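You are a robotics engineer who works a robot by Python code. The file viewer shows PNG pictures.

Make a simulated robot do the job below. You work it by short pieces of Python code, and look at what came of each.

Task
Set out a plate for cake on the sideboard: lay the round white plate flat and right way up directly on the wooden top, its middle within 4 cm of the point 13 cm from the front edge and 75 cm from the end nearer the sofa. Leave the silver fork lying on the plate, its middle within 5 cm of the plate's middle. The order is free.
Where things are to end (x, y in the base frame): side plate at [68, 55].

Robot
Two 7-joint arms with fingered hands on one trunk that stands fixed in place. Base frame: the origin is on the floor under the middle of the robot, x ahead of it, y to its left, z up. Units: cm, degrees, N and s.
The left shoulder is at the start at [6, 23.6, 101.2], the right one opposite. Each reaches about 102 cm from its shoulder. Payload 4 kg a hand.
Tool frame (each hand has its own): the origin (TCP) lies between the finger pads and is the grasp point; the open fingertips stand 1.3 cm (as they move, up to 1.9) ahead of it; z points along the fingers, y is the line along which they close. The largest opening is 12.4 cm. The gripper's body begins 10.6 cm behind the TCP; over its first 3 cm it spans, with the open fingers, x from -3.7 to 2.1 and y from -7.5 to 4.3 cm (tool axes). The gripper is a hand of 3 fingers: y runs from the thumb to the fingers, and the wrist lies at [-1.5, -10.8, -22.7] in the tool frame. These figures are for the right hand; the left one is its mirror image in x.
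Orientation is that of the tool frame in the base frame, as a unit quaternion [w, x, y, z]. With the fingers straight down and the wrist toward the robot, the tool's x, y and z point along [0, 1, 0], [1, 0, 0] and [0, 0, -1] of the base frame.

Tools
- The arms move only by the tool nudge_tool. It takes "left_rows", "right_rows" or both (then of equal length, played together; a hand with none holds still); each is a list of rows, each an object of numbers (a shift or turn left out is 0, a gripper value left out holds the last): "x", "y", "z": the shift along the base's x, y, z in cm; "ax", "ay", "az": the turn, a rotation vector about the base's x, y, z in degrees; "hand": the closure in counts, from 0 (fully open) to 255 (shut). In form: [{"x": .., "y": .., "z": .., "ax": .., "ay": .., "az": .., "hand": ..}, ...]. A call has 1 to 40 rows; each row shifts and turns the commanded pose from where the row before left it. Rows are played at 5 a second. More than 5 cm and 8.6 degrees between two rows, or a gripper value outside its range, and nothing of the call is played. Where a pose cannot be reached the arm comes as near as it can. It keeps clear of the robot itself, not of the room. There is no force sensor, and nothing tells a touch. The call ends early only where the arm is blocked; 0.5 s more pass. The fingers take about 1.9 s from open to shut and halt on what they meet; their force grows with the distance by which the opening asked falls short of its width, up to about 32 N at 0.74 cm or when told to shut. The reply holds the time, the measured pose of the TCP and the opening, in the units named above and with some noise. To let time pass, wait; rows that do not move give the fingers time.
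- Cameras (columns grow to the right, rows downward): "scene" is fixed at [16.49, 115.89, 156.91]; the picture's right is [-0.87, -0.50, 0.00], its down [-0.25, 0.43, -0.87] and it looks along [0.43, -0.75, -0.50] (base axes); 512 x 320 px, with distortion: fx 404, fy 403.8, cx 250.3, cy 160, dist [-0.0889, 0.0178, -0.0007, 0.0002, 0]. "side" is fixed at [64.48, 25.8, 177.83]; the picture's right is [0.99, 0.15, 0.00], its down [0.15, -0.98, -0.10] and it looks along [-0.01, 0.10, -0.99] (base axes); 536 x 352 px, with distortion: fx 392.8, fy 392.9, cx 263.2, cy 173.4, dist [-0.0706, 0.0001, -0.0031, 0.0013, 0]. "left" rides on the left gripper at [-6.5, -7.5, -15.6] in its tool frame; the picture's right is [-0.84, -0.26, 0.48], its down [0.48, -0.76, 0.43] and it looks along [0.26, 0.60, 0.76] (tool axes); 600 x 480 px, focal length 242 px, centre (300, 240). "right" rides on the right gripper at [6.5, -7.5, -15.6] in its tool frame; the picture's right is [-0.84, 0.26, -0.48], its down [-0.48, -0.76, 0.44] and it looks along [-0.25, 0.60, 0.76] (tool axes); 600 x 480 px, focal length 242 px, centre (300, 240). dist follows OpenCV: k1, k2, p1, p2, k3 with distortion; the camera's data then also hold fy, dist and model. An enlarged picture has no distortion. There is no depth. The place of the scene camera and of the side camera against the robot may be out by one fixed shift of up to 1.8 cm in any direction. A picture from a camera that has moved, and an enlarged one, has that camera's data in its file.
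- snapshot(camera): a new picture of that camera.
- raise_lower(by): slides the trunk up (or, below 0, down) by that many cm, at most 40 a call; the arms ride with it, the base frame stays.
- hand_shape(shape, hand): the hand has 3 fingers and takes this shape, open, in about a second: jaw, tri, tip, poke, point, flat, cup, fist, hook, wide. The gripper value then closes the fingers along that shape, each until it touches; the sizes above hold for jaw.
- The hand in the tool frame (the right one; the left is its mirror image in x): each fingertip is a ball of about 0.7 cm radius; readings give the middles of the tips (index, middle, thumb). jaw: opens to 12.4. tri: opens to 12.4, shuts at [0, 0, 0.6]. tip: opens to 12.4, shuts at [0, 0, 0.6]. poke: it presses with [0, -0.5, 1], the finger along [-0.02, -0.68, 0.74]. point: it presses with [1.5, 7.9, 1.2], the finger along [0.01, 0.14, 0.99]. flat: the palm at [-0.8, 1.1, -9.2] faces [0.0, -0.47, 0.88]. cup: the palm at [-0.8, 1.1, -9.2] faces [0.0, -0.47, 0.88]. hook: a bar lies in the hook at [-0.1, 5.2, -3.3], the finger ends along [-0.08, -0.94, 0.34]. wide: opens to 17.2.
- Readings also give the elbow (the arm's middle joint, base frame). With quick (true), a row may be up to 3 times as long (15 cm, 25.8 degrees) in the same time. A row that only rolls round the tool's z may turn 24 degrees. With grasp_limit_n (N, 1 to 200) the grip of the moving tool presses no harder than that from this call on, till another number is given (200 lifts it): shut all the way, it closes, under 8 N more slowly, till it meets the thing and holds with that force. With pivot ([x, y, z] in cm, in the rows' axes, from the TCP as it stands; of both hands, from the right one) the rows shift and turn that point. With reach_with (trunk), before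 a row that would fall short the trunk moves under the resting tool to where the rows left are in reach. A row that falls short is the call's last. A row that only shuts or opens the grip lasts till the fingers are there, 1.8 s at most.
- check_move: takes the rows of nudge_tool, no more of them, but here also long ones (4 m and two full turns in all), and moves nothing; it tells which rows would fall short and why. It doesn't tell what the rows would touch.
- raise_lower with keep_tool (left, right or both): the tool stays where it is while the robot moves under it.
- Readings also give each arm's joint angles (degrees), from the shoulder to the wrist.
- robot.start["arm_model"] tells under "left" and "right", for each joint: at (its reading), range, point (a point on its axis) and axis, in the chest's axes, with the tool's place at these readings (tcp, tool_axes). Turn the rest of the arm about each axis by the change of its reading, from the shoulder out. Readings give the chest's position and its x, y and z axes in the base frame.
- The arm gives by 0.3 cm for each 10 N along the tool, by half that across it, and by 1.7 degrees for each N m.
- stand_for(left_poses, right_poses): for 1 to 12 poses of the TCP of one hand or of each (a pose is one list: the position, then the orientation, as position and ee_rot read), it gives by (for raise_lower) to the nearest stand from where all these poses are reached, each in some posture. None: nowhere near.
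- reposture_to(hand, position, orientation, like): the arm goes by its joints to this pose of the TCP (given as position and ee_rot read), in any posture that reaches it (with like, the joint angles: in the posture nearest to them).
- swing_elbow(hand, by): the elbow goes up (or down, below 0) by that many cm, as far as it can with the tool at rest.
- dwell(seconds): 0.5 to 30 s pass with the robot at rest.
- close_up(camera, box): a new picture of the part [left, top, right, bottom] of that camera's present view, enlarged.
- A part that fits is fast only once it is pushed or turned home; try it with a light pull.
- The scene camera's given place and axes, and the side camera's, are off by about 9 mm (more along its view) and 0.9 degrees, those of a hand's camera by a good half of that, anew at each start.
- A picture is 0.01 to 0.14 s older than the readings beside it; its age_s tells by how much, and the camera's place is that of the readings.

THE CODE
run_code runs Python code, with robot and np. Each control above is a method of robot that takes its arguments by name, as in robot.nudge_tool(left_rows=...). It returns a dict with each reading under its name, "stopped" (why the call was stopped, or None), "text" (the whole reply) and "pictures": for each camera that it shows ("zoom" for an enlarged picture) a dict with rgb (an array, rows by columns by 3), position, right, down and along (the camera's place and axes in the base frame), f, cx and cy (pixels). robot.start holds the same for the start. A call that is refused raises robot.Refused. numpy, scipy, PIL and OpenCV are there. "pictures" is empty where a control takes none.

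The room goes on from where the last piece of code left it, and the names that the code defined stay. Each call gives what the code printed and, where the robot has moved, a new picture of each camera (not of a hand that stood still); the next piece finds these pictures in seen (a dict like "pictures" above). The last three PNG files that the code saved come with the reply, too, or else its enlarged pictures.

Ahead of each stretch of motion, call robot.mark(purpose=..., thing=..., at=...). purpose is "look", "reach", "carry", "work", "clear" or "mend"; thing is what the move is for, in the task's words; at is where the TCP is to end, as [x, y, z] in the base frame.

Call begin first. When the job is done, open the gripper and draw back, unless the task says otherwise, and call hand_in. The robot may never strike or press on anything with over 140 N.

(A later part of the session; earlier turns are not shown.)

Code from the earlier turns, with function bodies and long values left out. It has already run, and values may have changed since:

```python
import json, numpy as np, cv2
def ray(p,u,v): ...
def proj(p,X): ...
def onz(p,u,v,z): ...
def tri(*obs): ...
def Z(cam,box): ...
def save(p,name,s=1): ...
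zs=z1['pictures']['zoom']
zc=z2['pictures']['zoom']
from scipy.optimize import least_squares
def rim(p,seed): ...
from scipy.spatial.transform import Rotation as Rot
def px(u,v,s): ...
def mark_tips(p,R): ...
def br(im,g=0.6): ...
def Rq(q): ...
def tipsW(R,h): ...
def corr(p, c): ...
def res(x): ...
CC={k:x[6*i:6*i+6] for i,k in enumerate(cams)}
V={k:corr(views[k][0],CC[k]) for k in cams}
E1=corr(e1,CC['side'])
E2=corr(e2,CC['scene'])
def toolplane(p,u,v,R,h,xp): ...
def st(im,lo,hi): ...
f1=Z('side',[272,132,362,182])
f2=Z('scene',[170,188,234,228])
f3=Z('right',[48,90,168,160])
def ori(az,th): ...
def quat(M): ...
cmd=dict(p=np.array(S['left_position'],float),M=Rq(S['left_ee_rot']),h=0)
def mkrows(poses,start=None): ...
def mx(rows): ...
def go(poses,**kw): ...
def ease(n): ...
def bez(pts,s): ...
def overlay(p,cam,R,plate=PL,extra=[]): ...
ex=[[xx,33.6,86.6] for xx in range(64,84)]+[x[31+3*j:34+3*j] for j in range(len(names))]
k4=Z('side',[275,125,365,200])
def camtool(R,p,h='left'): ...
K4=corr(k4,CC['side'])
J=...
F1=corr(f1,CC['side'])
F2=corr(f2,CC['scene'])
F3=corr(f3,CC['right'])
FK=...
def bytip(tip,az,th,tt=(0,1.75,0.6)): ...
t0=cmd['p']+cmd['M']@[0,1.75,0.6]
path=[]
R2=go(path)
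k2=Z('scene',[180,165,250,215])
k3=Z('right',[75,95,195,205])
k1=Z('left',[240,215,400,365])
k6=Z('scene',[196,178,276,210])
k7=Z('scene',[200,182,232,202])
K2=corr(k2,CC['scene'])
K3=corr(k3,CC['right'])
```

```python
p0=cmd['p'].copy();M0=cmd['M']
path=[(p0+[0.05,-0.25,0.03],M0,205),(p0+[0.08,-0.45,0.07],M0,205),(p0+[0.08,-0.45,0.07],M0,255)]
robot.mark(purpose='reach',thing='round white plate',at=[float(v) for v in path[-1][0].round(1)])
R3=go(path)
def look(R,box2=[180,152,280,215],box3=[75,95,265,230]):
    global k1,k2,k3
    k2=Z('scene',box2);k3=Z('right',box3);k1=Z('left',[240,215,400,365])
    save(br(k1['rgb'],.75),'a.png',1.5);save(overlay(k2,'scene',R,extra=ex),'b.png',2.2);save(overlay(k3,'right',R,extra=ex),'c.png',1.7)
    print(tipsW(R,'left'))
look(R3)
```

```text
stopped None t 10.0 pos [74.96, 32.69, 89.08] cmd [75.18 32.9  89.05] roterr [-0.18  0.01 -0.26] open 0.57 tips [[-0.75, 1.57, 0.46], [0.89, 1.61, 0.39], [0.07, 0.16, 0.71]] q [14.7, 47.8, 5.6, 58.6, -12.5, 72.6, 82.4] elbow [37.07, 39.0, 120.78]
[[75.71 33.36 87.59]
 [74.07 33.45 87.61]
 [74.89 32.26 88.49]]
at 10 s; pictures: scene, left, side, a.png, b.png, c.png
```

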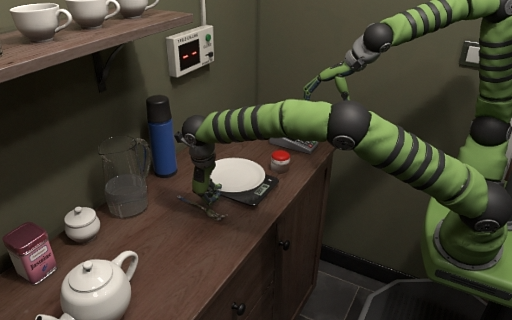

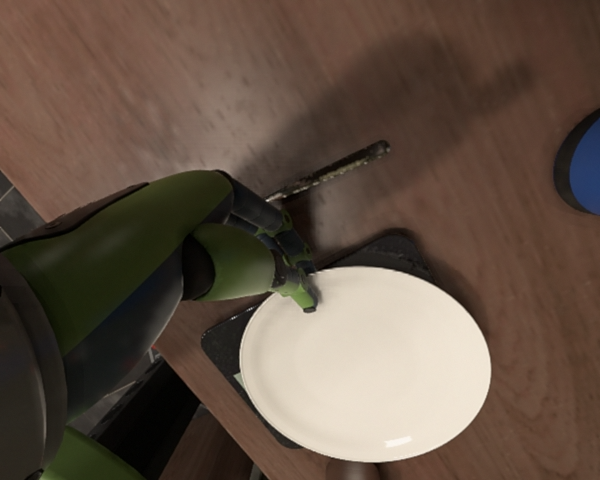

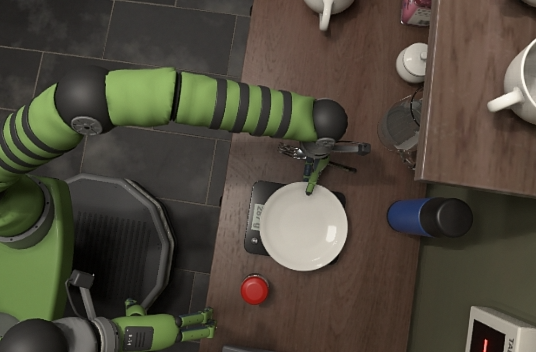

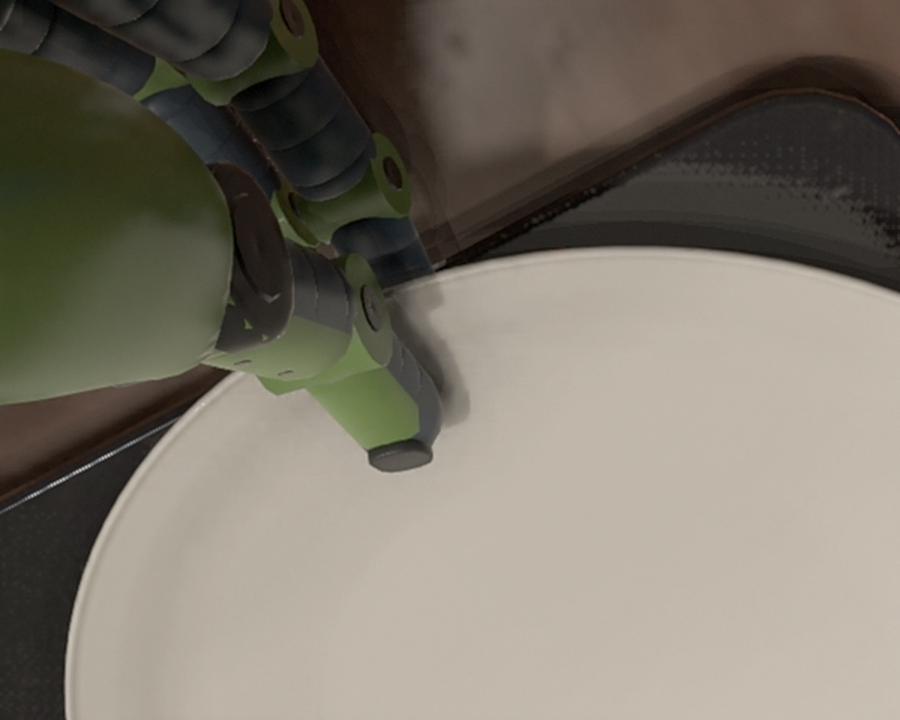

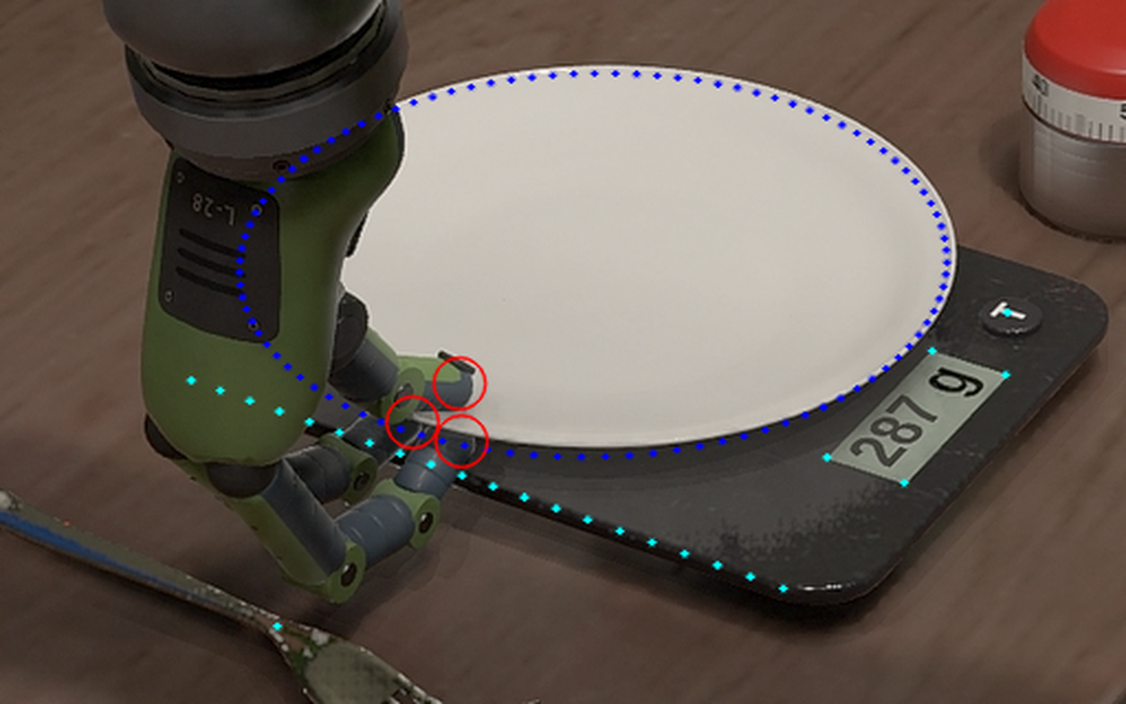

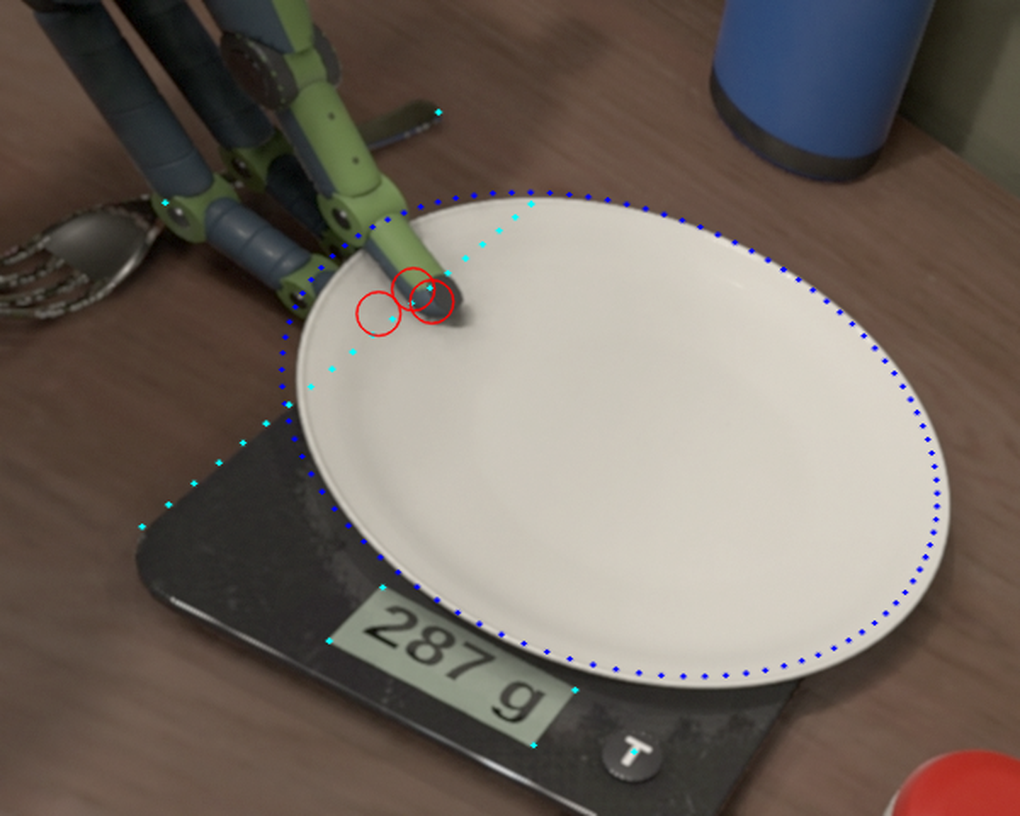

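```python
GT=(0,1.3,0.5)
g0=cmd['p']+cmd['M']@np.array(GT);print(g0)
path=[(*bytip(g0+[0,0,2.0*s],90,41-5*s,GT),255) for s in ease(5)]
robot.mark(purpose='carry',thing='round white plate',at=[62.3,61.4,87.0])
R4=go(path)
look(R4)
```

```text
[75.18 33.38 87.75]
stopped None t 11.5 pos [75.01, 32.84, 90.99] cmd [75.18 33.02 91.09] roterr [ 0.51 -0.    0.  ] open 0.4 tips [[-0.91, 1.49, 0.5], [0.93, 1.62, 0.48], [0.07, 0.17, 0.68]] q [16.5, 47.6, 7.3, 56.5, -9.3, 75.4, 80.6] elbow [36.59, 39.81, 120.55]
[[75.92 33.32 89.49]
 [74.08 33.42 89.4 ]
 [74.94 32.39 90.45]]
at 12 s; pictures: scene, left, side, a.png, b.png, c.png
```

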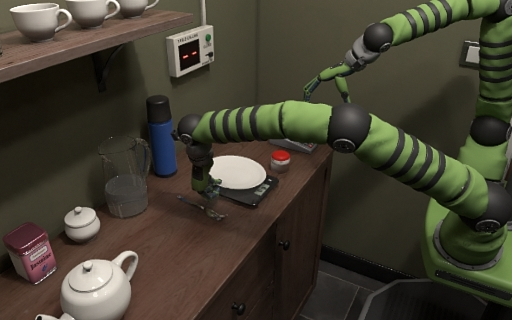

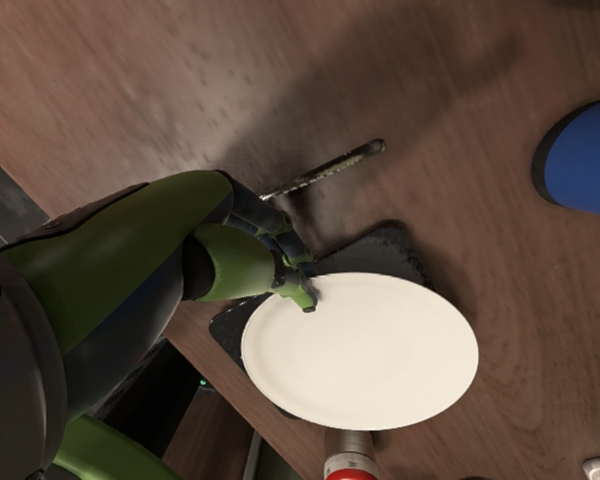

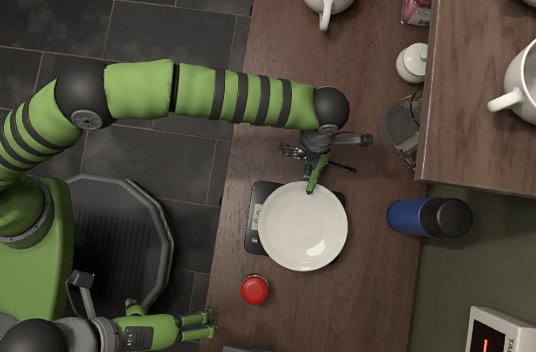

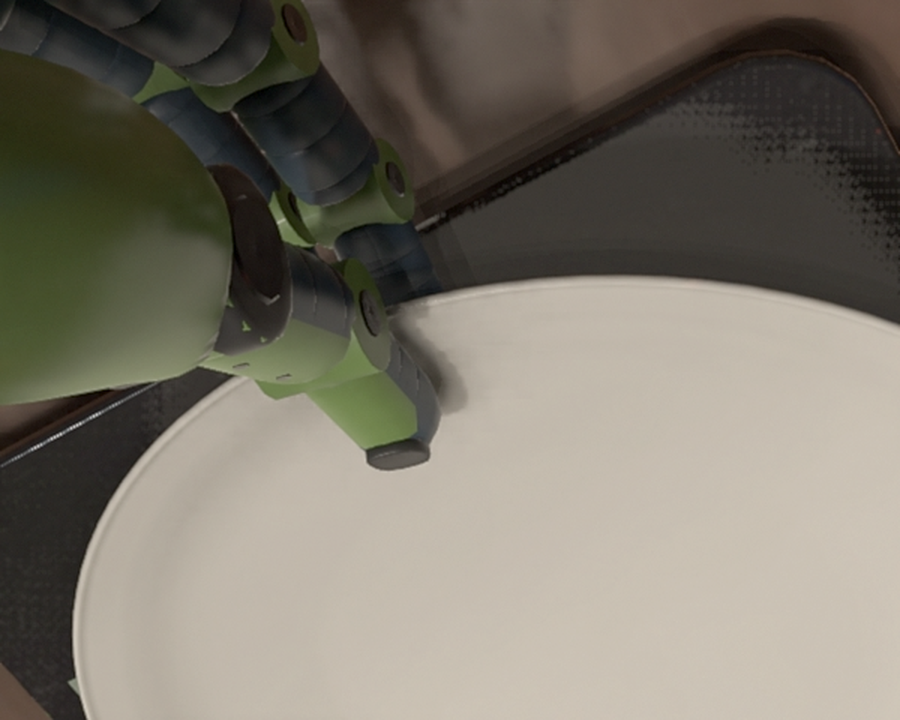

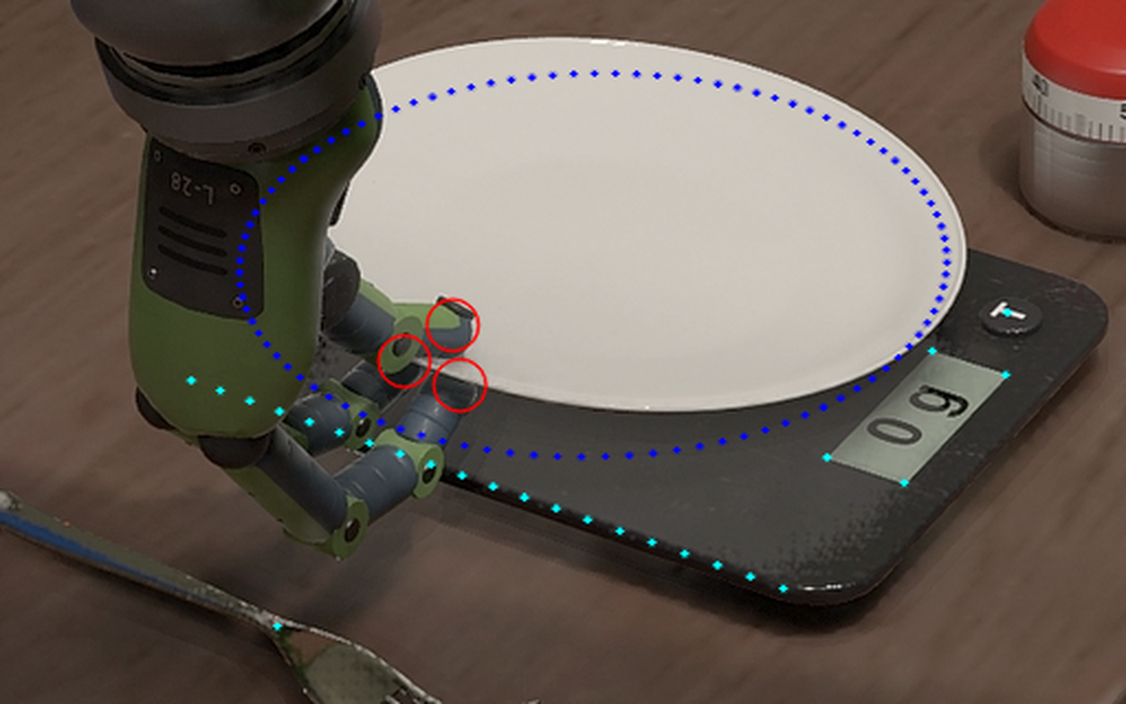

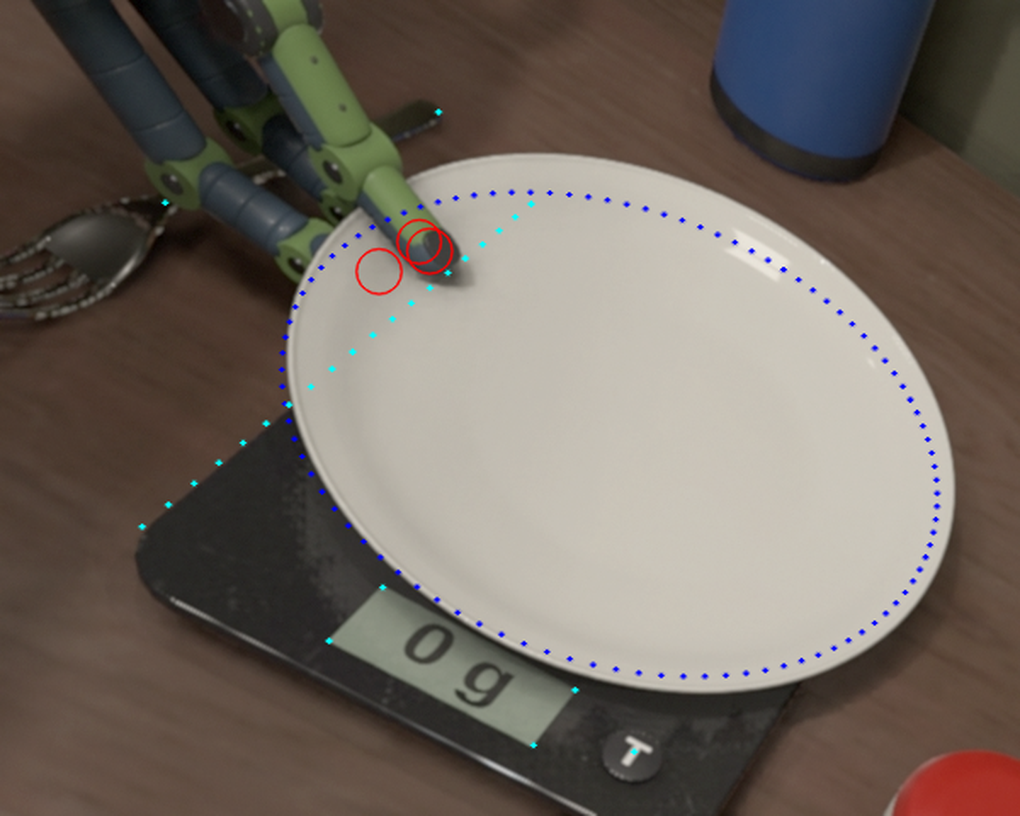

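```python
def rimpts(p,cam,c0):
    q=corr(p,CC[cam]);u,v=proj(q,c0)[0]
    rgb=p['rgb'].astype(float);g=rgb.min(2);val=np.median(g[int(v)-15:int(v)+15,int(u)-15:int(u)+15])
    m=(g>val*0.66).astype(np.uint8);m=cv2.morphologyEx(m,cv2.MORPH_OPEN,np.ones((3,3)))
    n,l=cv2.connectedComponents(m);w=l[int(v)-15:int(v)+15,int(u)-15:int(u)+15].ravel();lab=np.bincount(w[w>0]).argmax()
    cn=max(cv2.findContours((l==lab).astype(np.uint8),cv2.RETR_EXTERNAL,cv2.CHAIN_APPROX_NONE)[0],key=len)[:,0].astype(float)
    H,W=g.shape;cn=cn[(cn[:,0]>1)&(cn[:,0]<W-2)&(cn[:,1]>1)&(cn[:,1]<H-2)]
    cn=cn[::max(1,len(cn)//90)]
    return q['position'],np.array([ray(q,*uv)[1] for uv in cn])
def fitplate(pics,c0):
    D_=[rimpts(p,cam,c0) for p,cam in pics]
    def f(v):
        n=np.array([v[3],v[4],1]);n/=np.linalg.norm(n);r=[]
        for o,dv in D_:
            X=o+dv*(((v[:3]-o)@n)/(dv@n))[:,None];r.append(np.linalg.norm(X-v[:3],axis=1)-9.97)
        return np.concatenate(r)
    v=np.array([*c0,0,0.])
    for fs in(1,.3,.06): v=least_squares(f,v,loss='cauchy',f_scale=fs).x
    print('plate centre',v[:3],'normal lean deg',np.degrees(np.arctan(v[3:])),'med res',np.median(np.abs(f(v))).round(3));return v
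v4=fitplate([(k2,'scene'),(k3,'right'),(seen['side'],'side')],[75,24.5,90])
```

```text
plate centre [74.68 24.55 89.85] normal lean deg [-4.62 -4.32] med res 0.042
at 12 s; pictures: none, as the robot has not moved
```

```python
from scipy.spatial.transform import Slerp
def nrm(v): n=np.array([v[3],v[4],1]);return n/np.linalg.norm(n)
def level(n):
    ax=np.cross(n,[0,0,1.]);return ax/np.linalg.norm(ax)*np.arcsin(np.linalg.norm(ax))
ct=cmd['M'].T@(v4[:3]-cmd['p']);lv=level(nrm(v4));M0=cmd['M'].copy();c0=v4[:3].copy()
def ss(t): t=np.clip(t,0,1);return t*t*(3-2*t)
path=[]
for s in ease(20):
    c_=bez([c0,c0+[0,1,3.5],[72,38,93],[68,54,93],[68,55,88.6]],s)
    M_=Rot.from_rotvec([0,0,np.radians(40*ss(s*1.1))]).as_matrix()@Rot.from_rotvec(lv*ss(s*3)).as_matrix()@M0
    path.append((c_-M_@ct,M_,255));print(c_,path[-1][0])
print(mx(mkrows(path)))
robot.mark(purpose='carry',thing='round white plate',at=[float(v) for v in path[-1][0].round(1)])
R5=go(path)
def look2(R,c0):
    global k1,k2,k3,k4
    k2=Z('scene',[120,185,270,280]);k4=Z('side',[215,25,355,165]);k1=Z('left',[220,215,510,470]);k3=Z('right',[0,20,150,170])
    save(br(k1['rgb'],.75),'a.png',1.5);save(br(k2['rgb'],.75),'b.png',2.2);save(br(k4['rgb'],.75),'c.png',2)
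    print(tipsW(R,'left'))
look2(R5,[68,55,88.6])
```

```text
[74.68 24.58 89.93] [75.18 33.05 91.18]
[74.67 24.69 90.18] [75.16 33.16 91.41]
[74.63 24.97 90.54] [75.08 33.45 91.74]
[74.54 25.53 90.99] [74.87 34.03 92.1 ]
[74.35 26.51 91.45] [74.48 35.03 92.42]
[74.05 28.   91.88] [73.83 36.53 92.67]
[73.61 30.06 92.24] [72.89 38.58 92.86]
[73.04 32.68 92.49] [71.69 41.13 93.05]
[72.35 35.75 92.62] [70.28 44.05 93.18]
[71.59 39.11 92.61] [68.78 47.19 93.18]
[70.8  42.53 92.47] [67.3  50.34 93.03]
[70.04 45.78 92.19] [65.96 53.3  92.75]
[69.38 48.65 91.77] [64.85 55.91 92.33]
[68.84 50.98 91.26] [64.01 58.04 91.82]
[68.45 52.71 90.67] [63.45 59.66 91.23]
[68.2  53.86 90.06] [63.15 60.77 90.62]
[68.07 54.53 89.48] [63.02 61.43 90.04]
[68.01 54.85 89.02] [62.97 61.76 89.58]
[68.   54.97 88.71] [62.95 61.88 89.27]
[68.  55.  88.6] [62.95 61.91 89.16]
(np.float64(3.4822336308754473), np.float64(5.1486))
stopped None t 15.9 pos [62.71, 61.86, 89.2] cmd [62.95 61.91 89.16] roterr [ 0.22  0.07 -0.21] open 0.36 tips [[-1.05, 1.39, 0.5], [0.72, 1.61, 0.53], [-0.2, 0.27, 0.72]] q [41.9, 36.7, 0.8, 65.4, 5.8, 69.8, 85.8] elbow [25.88, 50.41, 122.69]
[[63.23 62.69 87.68]
 [61.8  61.63 87.61]
 [63.13 61.6  88.58]]
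at 16 s; pictures: scene, left, side, a.png, b.png, c.png
```

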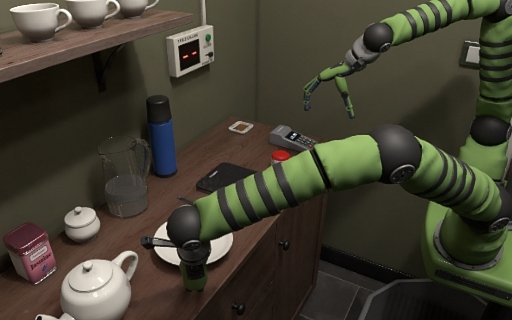

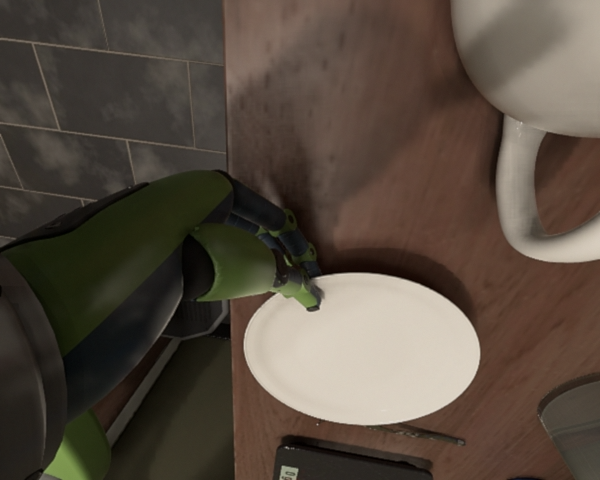

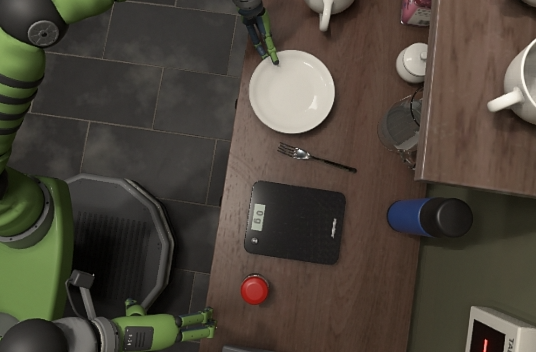

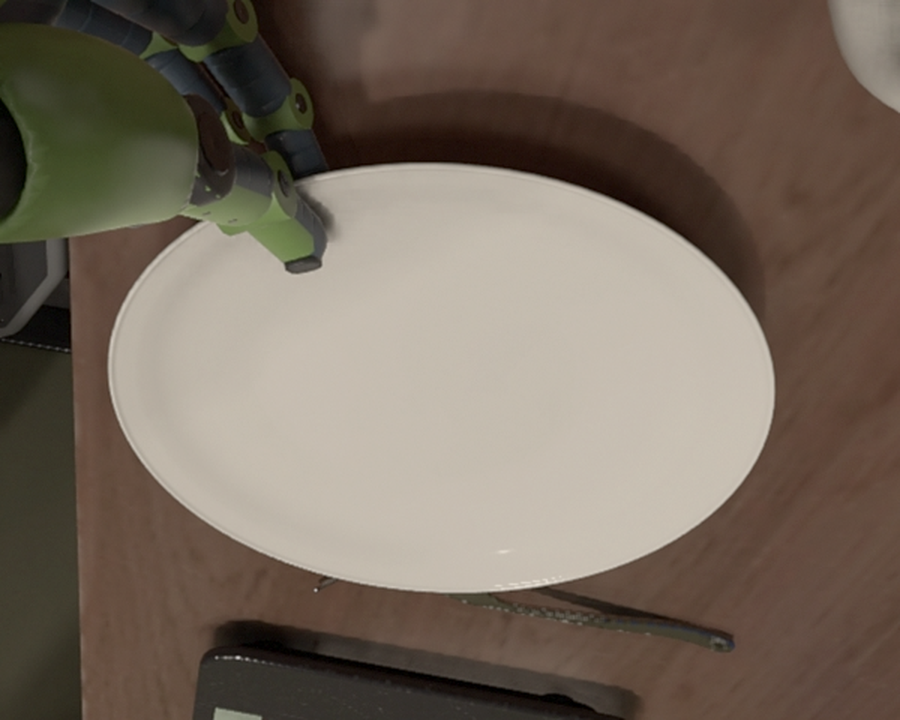

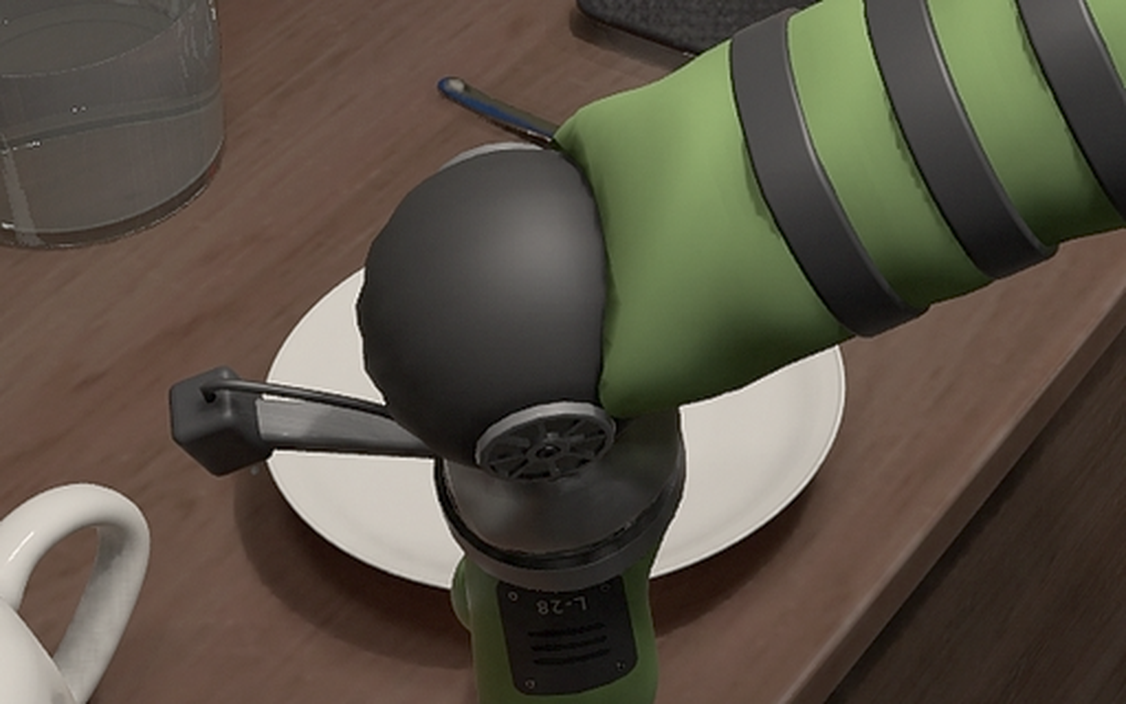

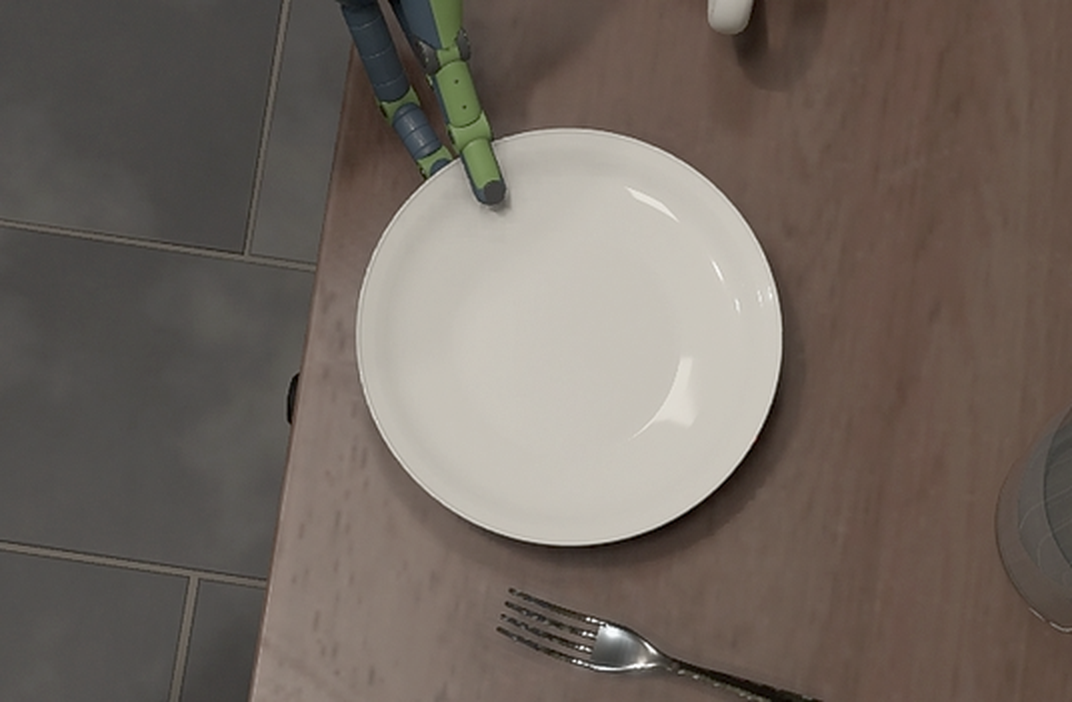

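```python
v5=fitplate([(k4,'side'),(k3,'right'),(k1,'left')],[68,55,88.6])
def ortho(q,z,xs,ys):
    X,Y=np.meshgrid(xs,ys);uv=proj(q,np.stack([X.ravel(),Y.ravel(),0*X.ravel()+z],1)).astype(np.float32).reshape(*X.shape,2)
    g=cv2.remap(np.log(q['rgb'].astype(np.float32).mean(2)+1),uv[...,0],uv[...,1],cv2.INTER_LINEAR)
    return cv2.GaussianBlur(g,(0,0),1.5)-cv2.GaussianBlur(g,(0,0),8)
def sweep(q1,q2,xs,ys):
    zz=np.arange(83.6,85.9,0.1);c_=[np.corrcoef(ortho(q1,z,xs,ys).ravel(),ortho(q2,z,xs,ys).ravel())[0,1] for z in zz]
    print(zz[np.argmax(c_)].round(2),np.max(c_).round(2),np.array(c_))
sweep(V['side'],V['right'],np.arange(56.5,61,.07),np.arange(22,38,.07))
sweep(V['scene'],V['right'],np.arange(57.5,64,.07),np.arange(37,43,.07))
sweep(V['side'],V['scene'],np.arange(76,88,.07),np.arange(43,46.5,.07))
sweep(E1,E2,np.arange(58,82,.1),np.arange(48,62,.1))
sweep(V['left'],V['right'],np.arange(56.5,60,.07),np.arange(22,34,.07))
```

```text
plate centre [68.19 55.17 89.02] normal lean deg [ 0.98 -1.97] med res 0.235
85.1 -0.02 [-0.05 -0.05 -0.05 -0.05 -0.05 -0.05 -0.05 -0.04 -0.04 -0.03 -0.03 -0.02
 -0.02 -0.02 -0.02 -0.02 -0.02 -0.02 -0.02 -0.02 -0.02 -0.02 -0.02 -0.02]
83.6 0.28 [ 0.28  0.18  0.05 -0.06 -0.14 -0.16 -0.14 -0.11 -0.08 -0.05 -0.03 -0.02
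 -0.01 -0.    0.   -0.   -0.   -0.   -0.   -0.01 -0.01 -0.01 -0.   -0.  ]
84.7 0.64 [-0.01 -0.04 -0.07 -0.1  -0.14 -0.14 -0.1  -0.01  0.15  0.34  0.53  0.64
  0.61  0.45  0.24  0.05 -0.07 -0.11 -0.11 -0.09 -0.06 -0.02  0.01  0.04]
84.9 0.7 [-0.11 -0.09 -0.08 -0.06 -0.04 -0.02  0.03  0.1   0.2   0.32  0.46  0.59
  0.68  0.7   0.64  0.51  0.35  0.18  0.05 -0.05 -0.1  -0.12 -0.12 -0.1 ]
84.8 0.83 [ 0.17  0.14  0.14  0.16  0.19  0.25  0.33  0.42  0.51  0.61  0.71  0.79
  0.83  0.78  0.67  0.54  0.41  0.28  0.17  0.12  0.08  0.06  0.04 -0.01]
at 16 s; pictures: none, as the robot has not moved
```

```python
M0=cmd['M'].copy();tt0=np.array([-0.1,1.5,0.5]);t0=cmd['p']+M0@tt0;print(t0)
sl=Slerp([0,1],Rot.from_matrix([M0,ori(130,60)]))
plan=[(.04,87.58,255),(.12,87.42,255),(.21,87.2,255),(.29,87.0,255),(.36,86.85,255),(.42,86.75,222),(.51,86.62,213),(.62,86.48,203),(.73,86.32,193),(.84,86.14,184),(.93,85.97,178),(.98,85.84,178),(1,85.78,178)]
path=[]
for s,z,h in plan:
    M_=sl(s).as_matrix();tt=np.array([-0.1*(1-s),max(1.5,0.7+(255-h)*0.0242),0.5])
    path.append((np.array([t0[0]+0.1*s,t0[1]-0.1*s,z])-M_@tt,M_,h))
    th=np.degrees(np.arcsin(-M_[2,2]));print(round(th,1),path[-1][0],'DIP bottom',round(z-1.75+0.041*(th+(tt[1]-1.9)*5.3-41),2))
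robot.mark(purpose='carry',thing='round white plate',at=[float(v) for v in path[-1][0].round(1)])
R6=go(path)
look2(R6,None)
v6=fitplate([(k4,'side'),(k3,'right')],[68,55,86.8])
```

```text
[62.7  62.17 87.62]
32.7 [62.98 61.88 89.11] DIP bottom 85.4
35.0 [63.02 61.82 88.94] DIP bottom 85.34
37.6 [63.07 61.76 88.7 ] DIP bottom 85.22
39.8 [63.11 61.71 88.47] DIP bottom 85.12
41.8 [63.15 61.66 88.3 ] DIP bottom 85.05
43.5 [63.18 61.62 88.18] DIP bottom 85.02
46.1 [63.34 61.45 88.17] DIP bottom 85.04
49.2 [63.52 61.23 88.14] DIP bottom 85.08
52.3 [63.71 61.01 88.06] DIP bottom 85.1
55.5 [63.89 60.78 87.92] DIP bottom 85.1
58.0 [64.03 60.62 87.75] DIP bottom 85.06
59.4 [64.06 60.58 87.57] DIP bottom 84.99
60.0 [64.07 60.56 87.49] DIP bottom 84.95
stopped None t 19.1 pos [63.8, 60.48, 87.71] cmd [64.07 60.56 87.49] roterr [-0.24  0.43 -0.18] open 4.21 tips [[-0.82, 2.75, 0.52], [0.9, 3.19, 0.4], [0.05, -2.73, 0.78]] q [23.3, 36.6, -10.4, 69.0, -19.7, 67.0, 106.1] elbow [30.03, 44.52, 125.16]
[[63.06 62.63 85.88]
 [61.45 61.86 85.78]
 [65.53 58.34 88.4 ]]
plate centre [67.93 52.2  93.62] normal lean deg [-18.43 -43.39] med res 1.176
at 19 s; pictures: scene, left, side, a.png, b.png, c.png
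```

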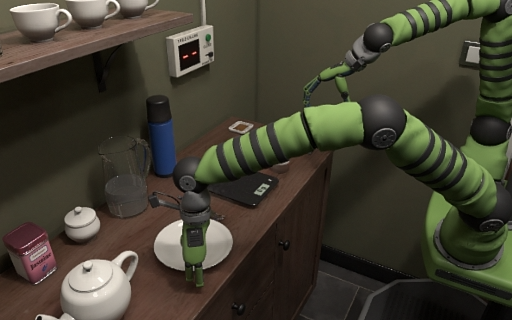

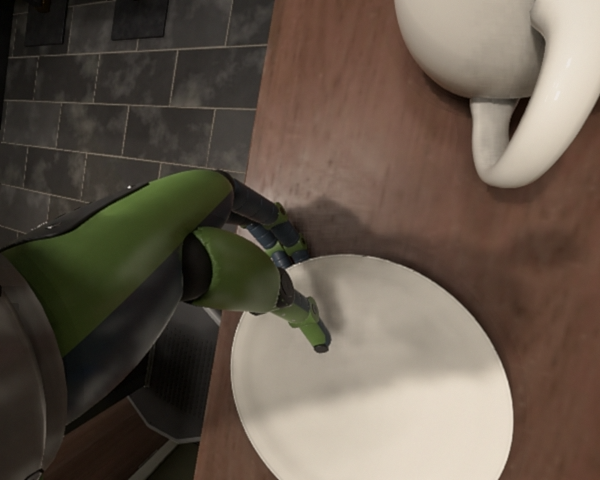

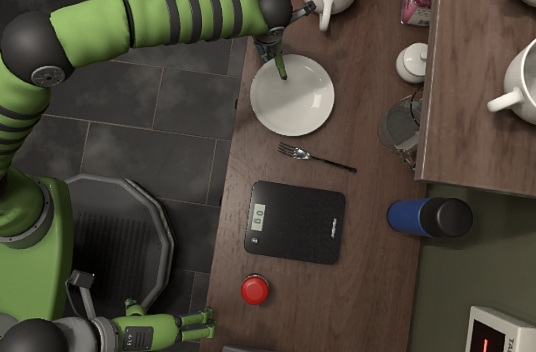

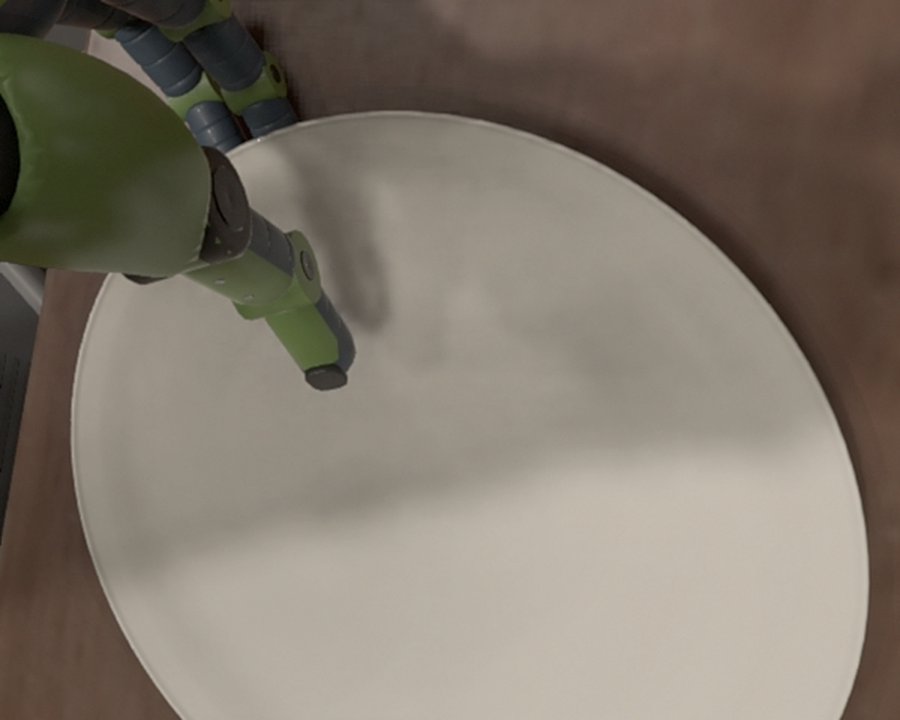

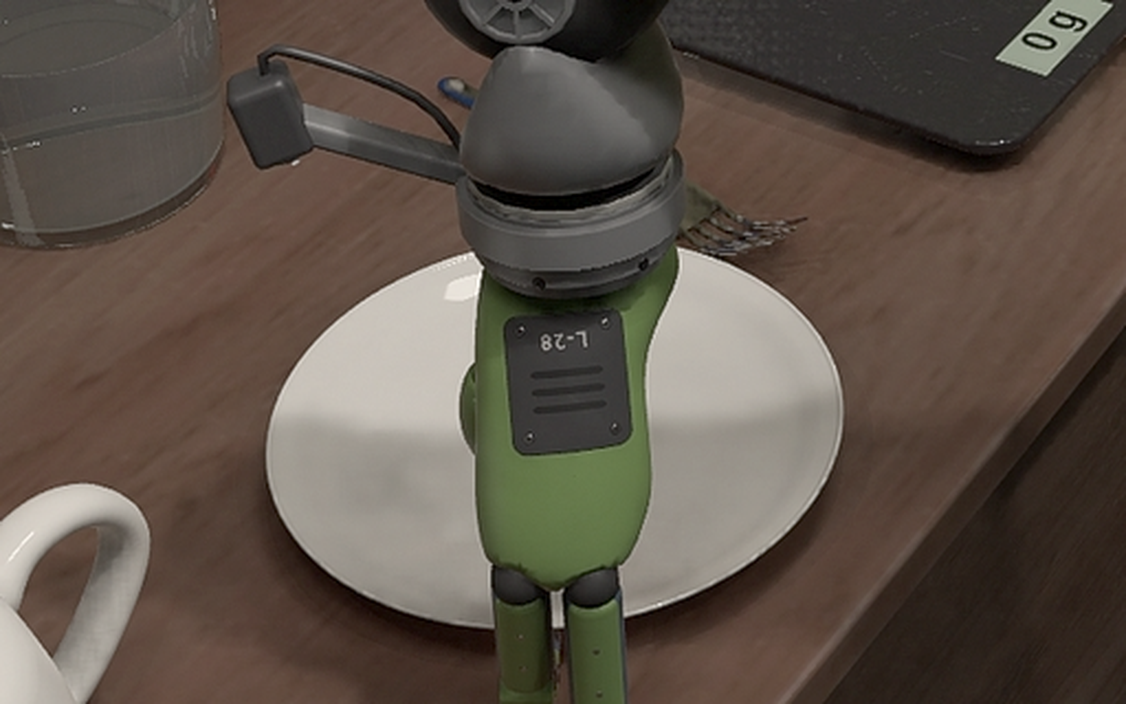

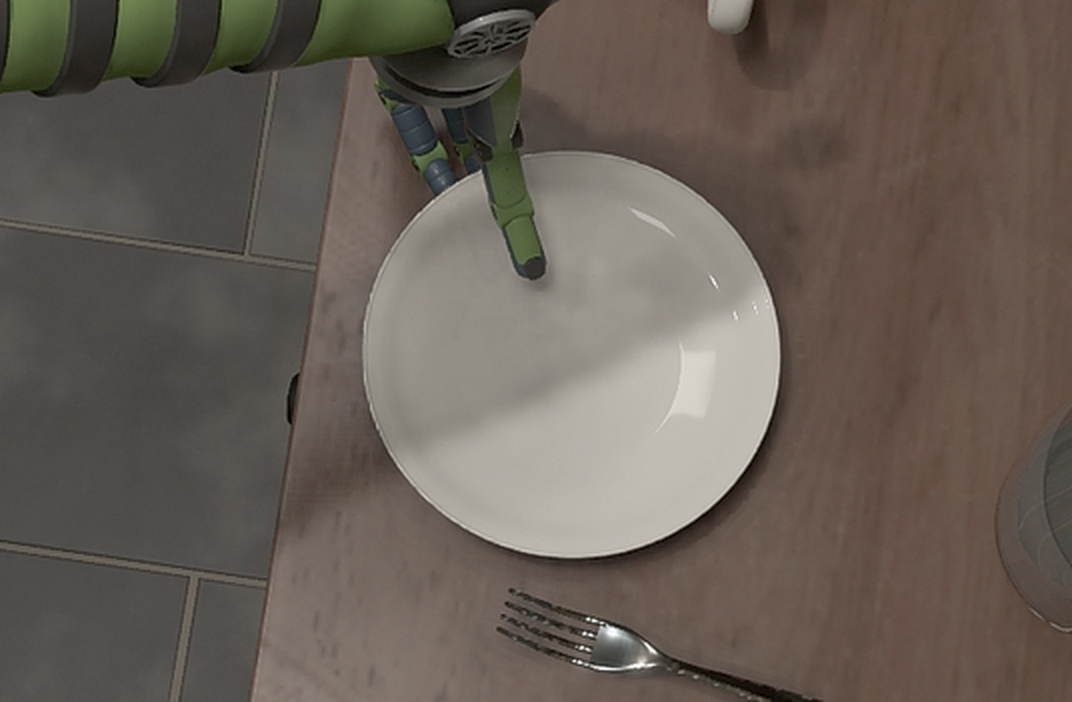

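```python
from scipy.ndimage import map_coordinates
def fitplate2(pics,v,iters=3):
    v=np.array(v,float)
    for it in range(iters):
        n=nrm(v);e1_=np.cross([0,1,0],n);e1_/=np.linalg.norm(e1_);e2_=np.cross(n,e1_);D_=[]
        for p,cam in pics:
            q=corr(p,CC[cam]);g=cv2.GaussianBlur(p['rgb'].astype(np.float32).min(2),(0,0),0.8);dv=[]
            for t in np.linspace(0,2*np.pi,90,endpoint=False):
                rr=np.linspace(8.8,11.2,61);uv=proj(q,v[:3]+rr[:,None]*(np.cos(t)*e1_+np.sin(t)*e2_))
                if uv.min()<1 or uv[:,0].max()>g.shape[1]-2 or uv[:,1].max()>g.shape[0]-2: continue
                s=map_coordinates(g,[uv[:,1],uv[:,0]],order=1);d_=s[:-4]-s[4:];i=np.argmax(d_)
                if d_[i]>20 and s[max(0,i-4)]>95: dv.append(ray(q,*uv[i+2])[1])
            if dv: D_.append((q['position'],np.array(dv)))
        def f(v):
            n=nrm(v);return np.concatenate([np.linalg.norm(o+dv*(((v[:3]-o)@n)/(dv@n))[:,None]-v[:3],axis=1)-9.97 for o,dv in D_])
        for fs in(.3,.06): v=least_squares(f,v,loss='cauchy',f_scale=fs).x
    print('plate',v[:3],'lean',np.degrees(np.arctan(v[3:])),'res',np.median(np.abs(f(v))).round(3),[len(d_[1]) for d_ in D_]);return v
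_=fitplate2([(zs,'side'),(zc,'scene')],[75,25,88.7,0,0])
v6=fitplate2([(k4,'side'),(k2,'scene')],[68.3,54.7,86.9,0,0])
```

```text
plate [75.06 25.1  88.69] lean [-0.14  0.15] res 0.03 [88, 90]
plate [68.34 55.   86.98] lean [-0.24  0.05] res 0.059 [82, 68]
at 19 s; pictures: none, as the robot has not moved
```

```python
o_=np.array([np.cos(np.radians(130)),np.sin(np.radians(130)),0]);p0=cmd['p'].copy();M0=cmd['M'].copy()
out=[(p0+o_*d_+[0,0,z],M0,178) for d_,z in[(.3,0),(.9,0.02),(1.6,0.08),(2.3,0.4),(2.8,1.4),(2.9,3.0)]]
robot.mark(purpose='clear',thing='round white plate',at=[float(v) for v in out[-1][0].round(1)])
R7=go(out)
k2=Z('scene',[120,185,270,280]);k4=Z('side',[215,25,355,165])
v7=fitplate2([(k4,'side'),(k2,'scene')],v6)
if abs(v7[2]-v6[2])<0.4 and np.abs(v7[3:]).max()<0.04:
    FG=np.array([77.8,40.42]);p1=cmd['p'].copy()
    path=[(bez([p1,p1+[0.5,-0.5,5],[76,43,97],[*FG,89.5]],s),ori(130-48.6*s,60+27*s),178+8*s) for s in ease(14)]
    print(mx(mkrows(path)))
    robot.mark(purpose='reach',thing='silver fork',at=[77.8,40.4,86.3])
    R8=go(path)
    ex2=[[75.53,41.15,86],[75.47,40.49,86],[77.8,40.83,85.9],[77.7,40.06,85.9],[80.93,40.45,85.6],[80.75,39.46,85.6],[86.46,39.17,84.85]]
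    k2=Z('scene',[165,165,245,230]);k3=Z('right',[50,70,180,170]);k1=Z('left',[230,200,410,360])
    save(overlay(k1,'left',R8,None,ex2),'a.png',1.5);save(overlay(k2,'scene',R8,None,ex2),'b.png',2);save(overlay(k3,'right',R8,None,ex2),'c.png',1.7);print(tipsW(R8,'left'))
```

```text
stopped None t 21.0 pos [62.22, 62.6, 90.62] cmd [62.2  62.78 90.49] roterr [-0.41  0.25 -0.18] open 3.95 tips [[-0.83, 2.55, 0.48], [0.89, 2.62, 0.51], [0.05, -2.73, 0.78]] q [24.7, 34.1, -10.7, 67.8, -18.8, 69.5, 102.8] elbow [28.81, 44.96, 126.43]
plate [68.39 54.95 86.98] lean [-0.29 -0.05] res 0.05 [84, 72]
(np.float64(4.220377076755109), np.float64(6.18515235786476))
stopped None t 24.3 pos [77.52, 40.28, 89.51] cmd [77.8  40.42 89.5 ] roterr [0.04 0.35 0.1 ] open 3.38 tips [[-0.72, 2.38, 0.55], [0.92, 2.36, 0.51], [0.01, -2.38, 0.77]] q [-3.5, 49.3, -11.7, 62.4, -49.0, 67.5, 96.2] elbow [38.48, 30.29, 123.28]
[[78.57 42.5  88.83]
 [76.95 42.72 88.88]
 [77.15 37.89 88.87]]
at 24 s; pictures: scene, left, side, a.png, b.png, c.png
```

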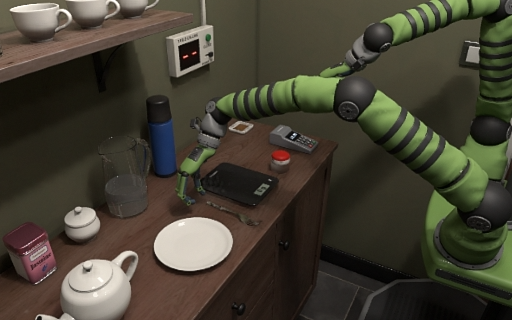

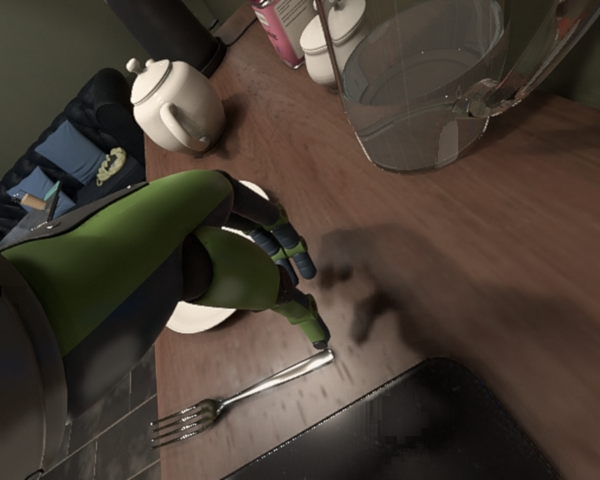

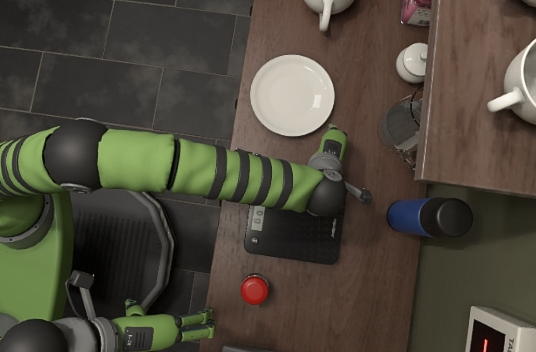

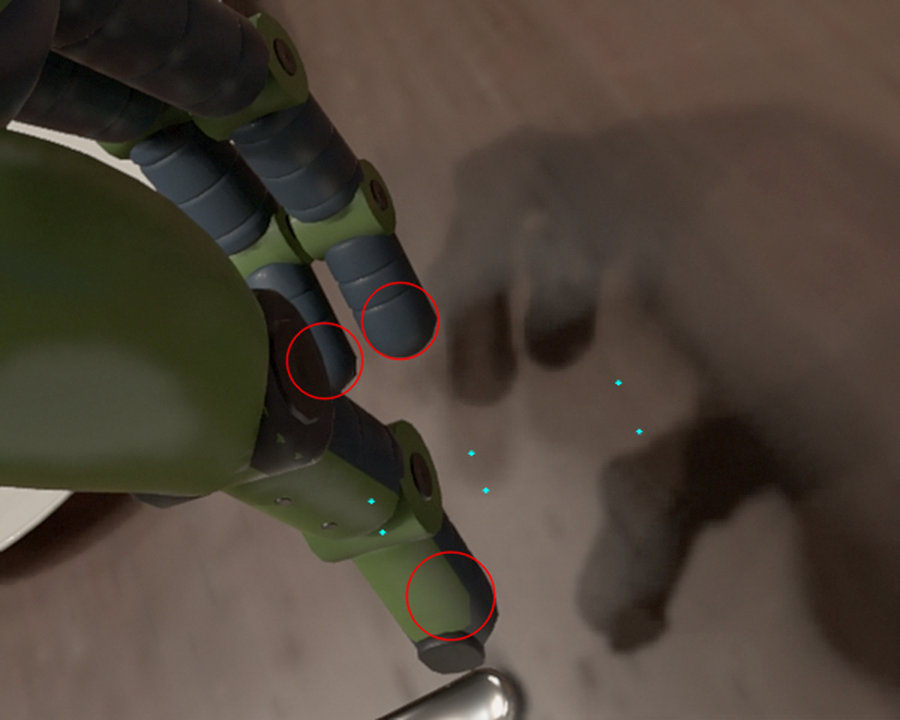

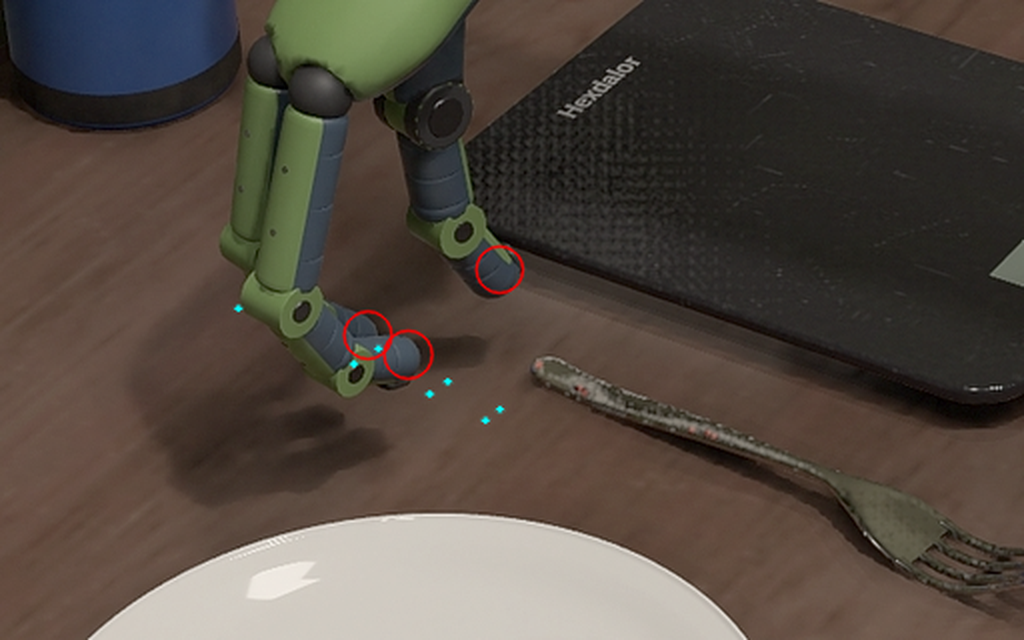

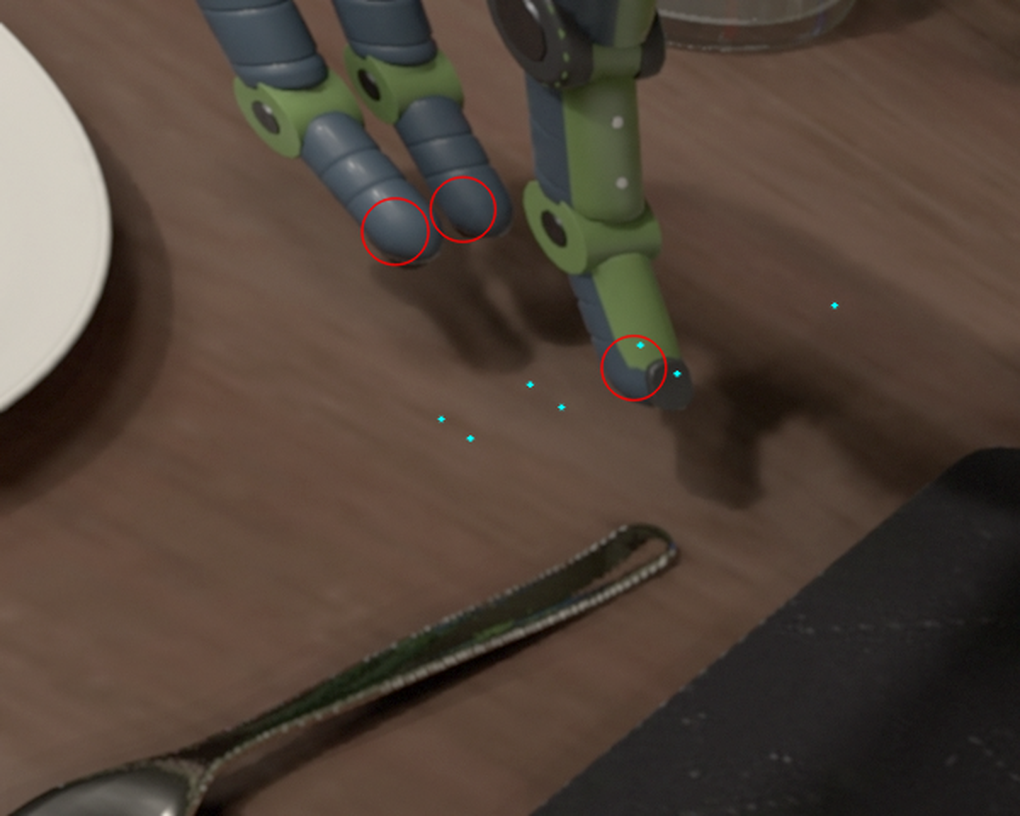

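```python
f2=Z('scene',[200,190,270,234]);f3=Z('right',[10,115,150,205]);f1=Z('left',[140,330,350,470])
save(np.vstack([br(f2['rgb']),cv2.resize(br(k4['rgb']),(512,336))]),'a.png',2);save(br(f3['rgb']),'b.png',1.7);save(br(f1['rgb']),'c.png',1.7)
```

```text
at 24 s; pictures: a.png, b.png, c.png
```

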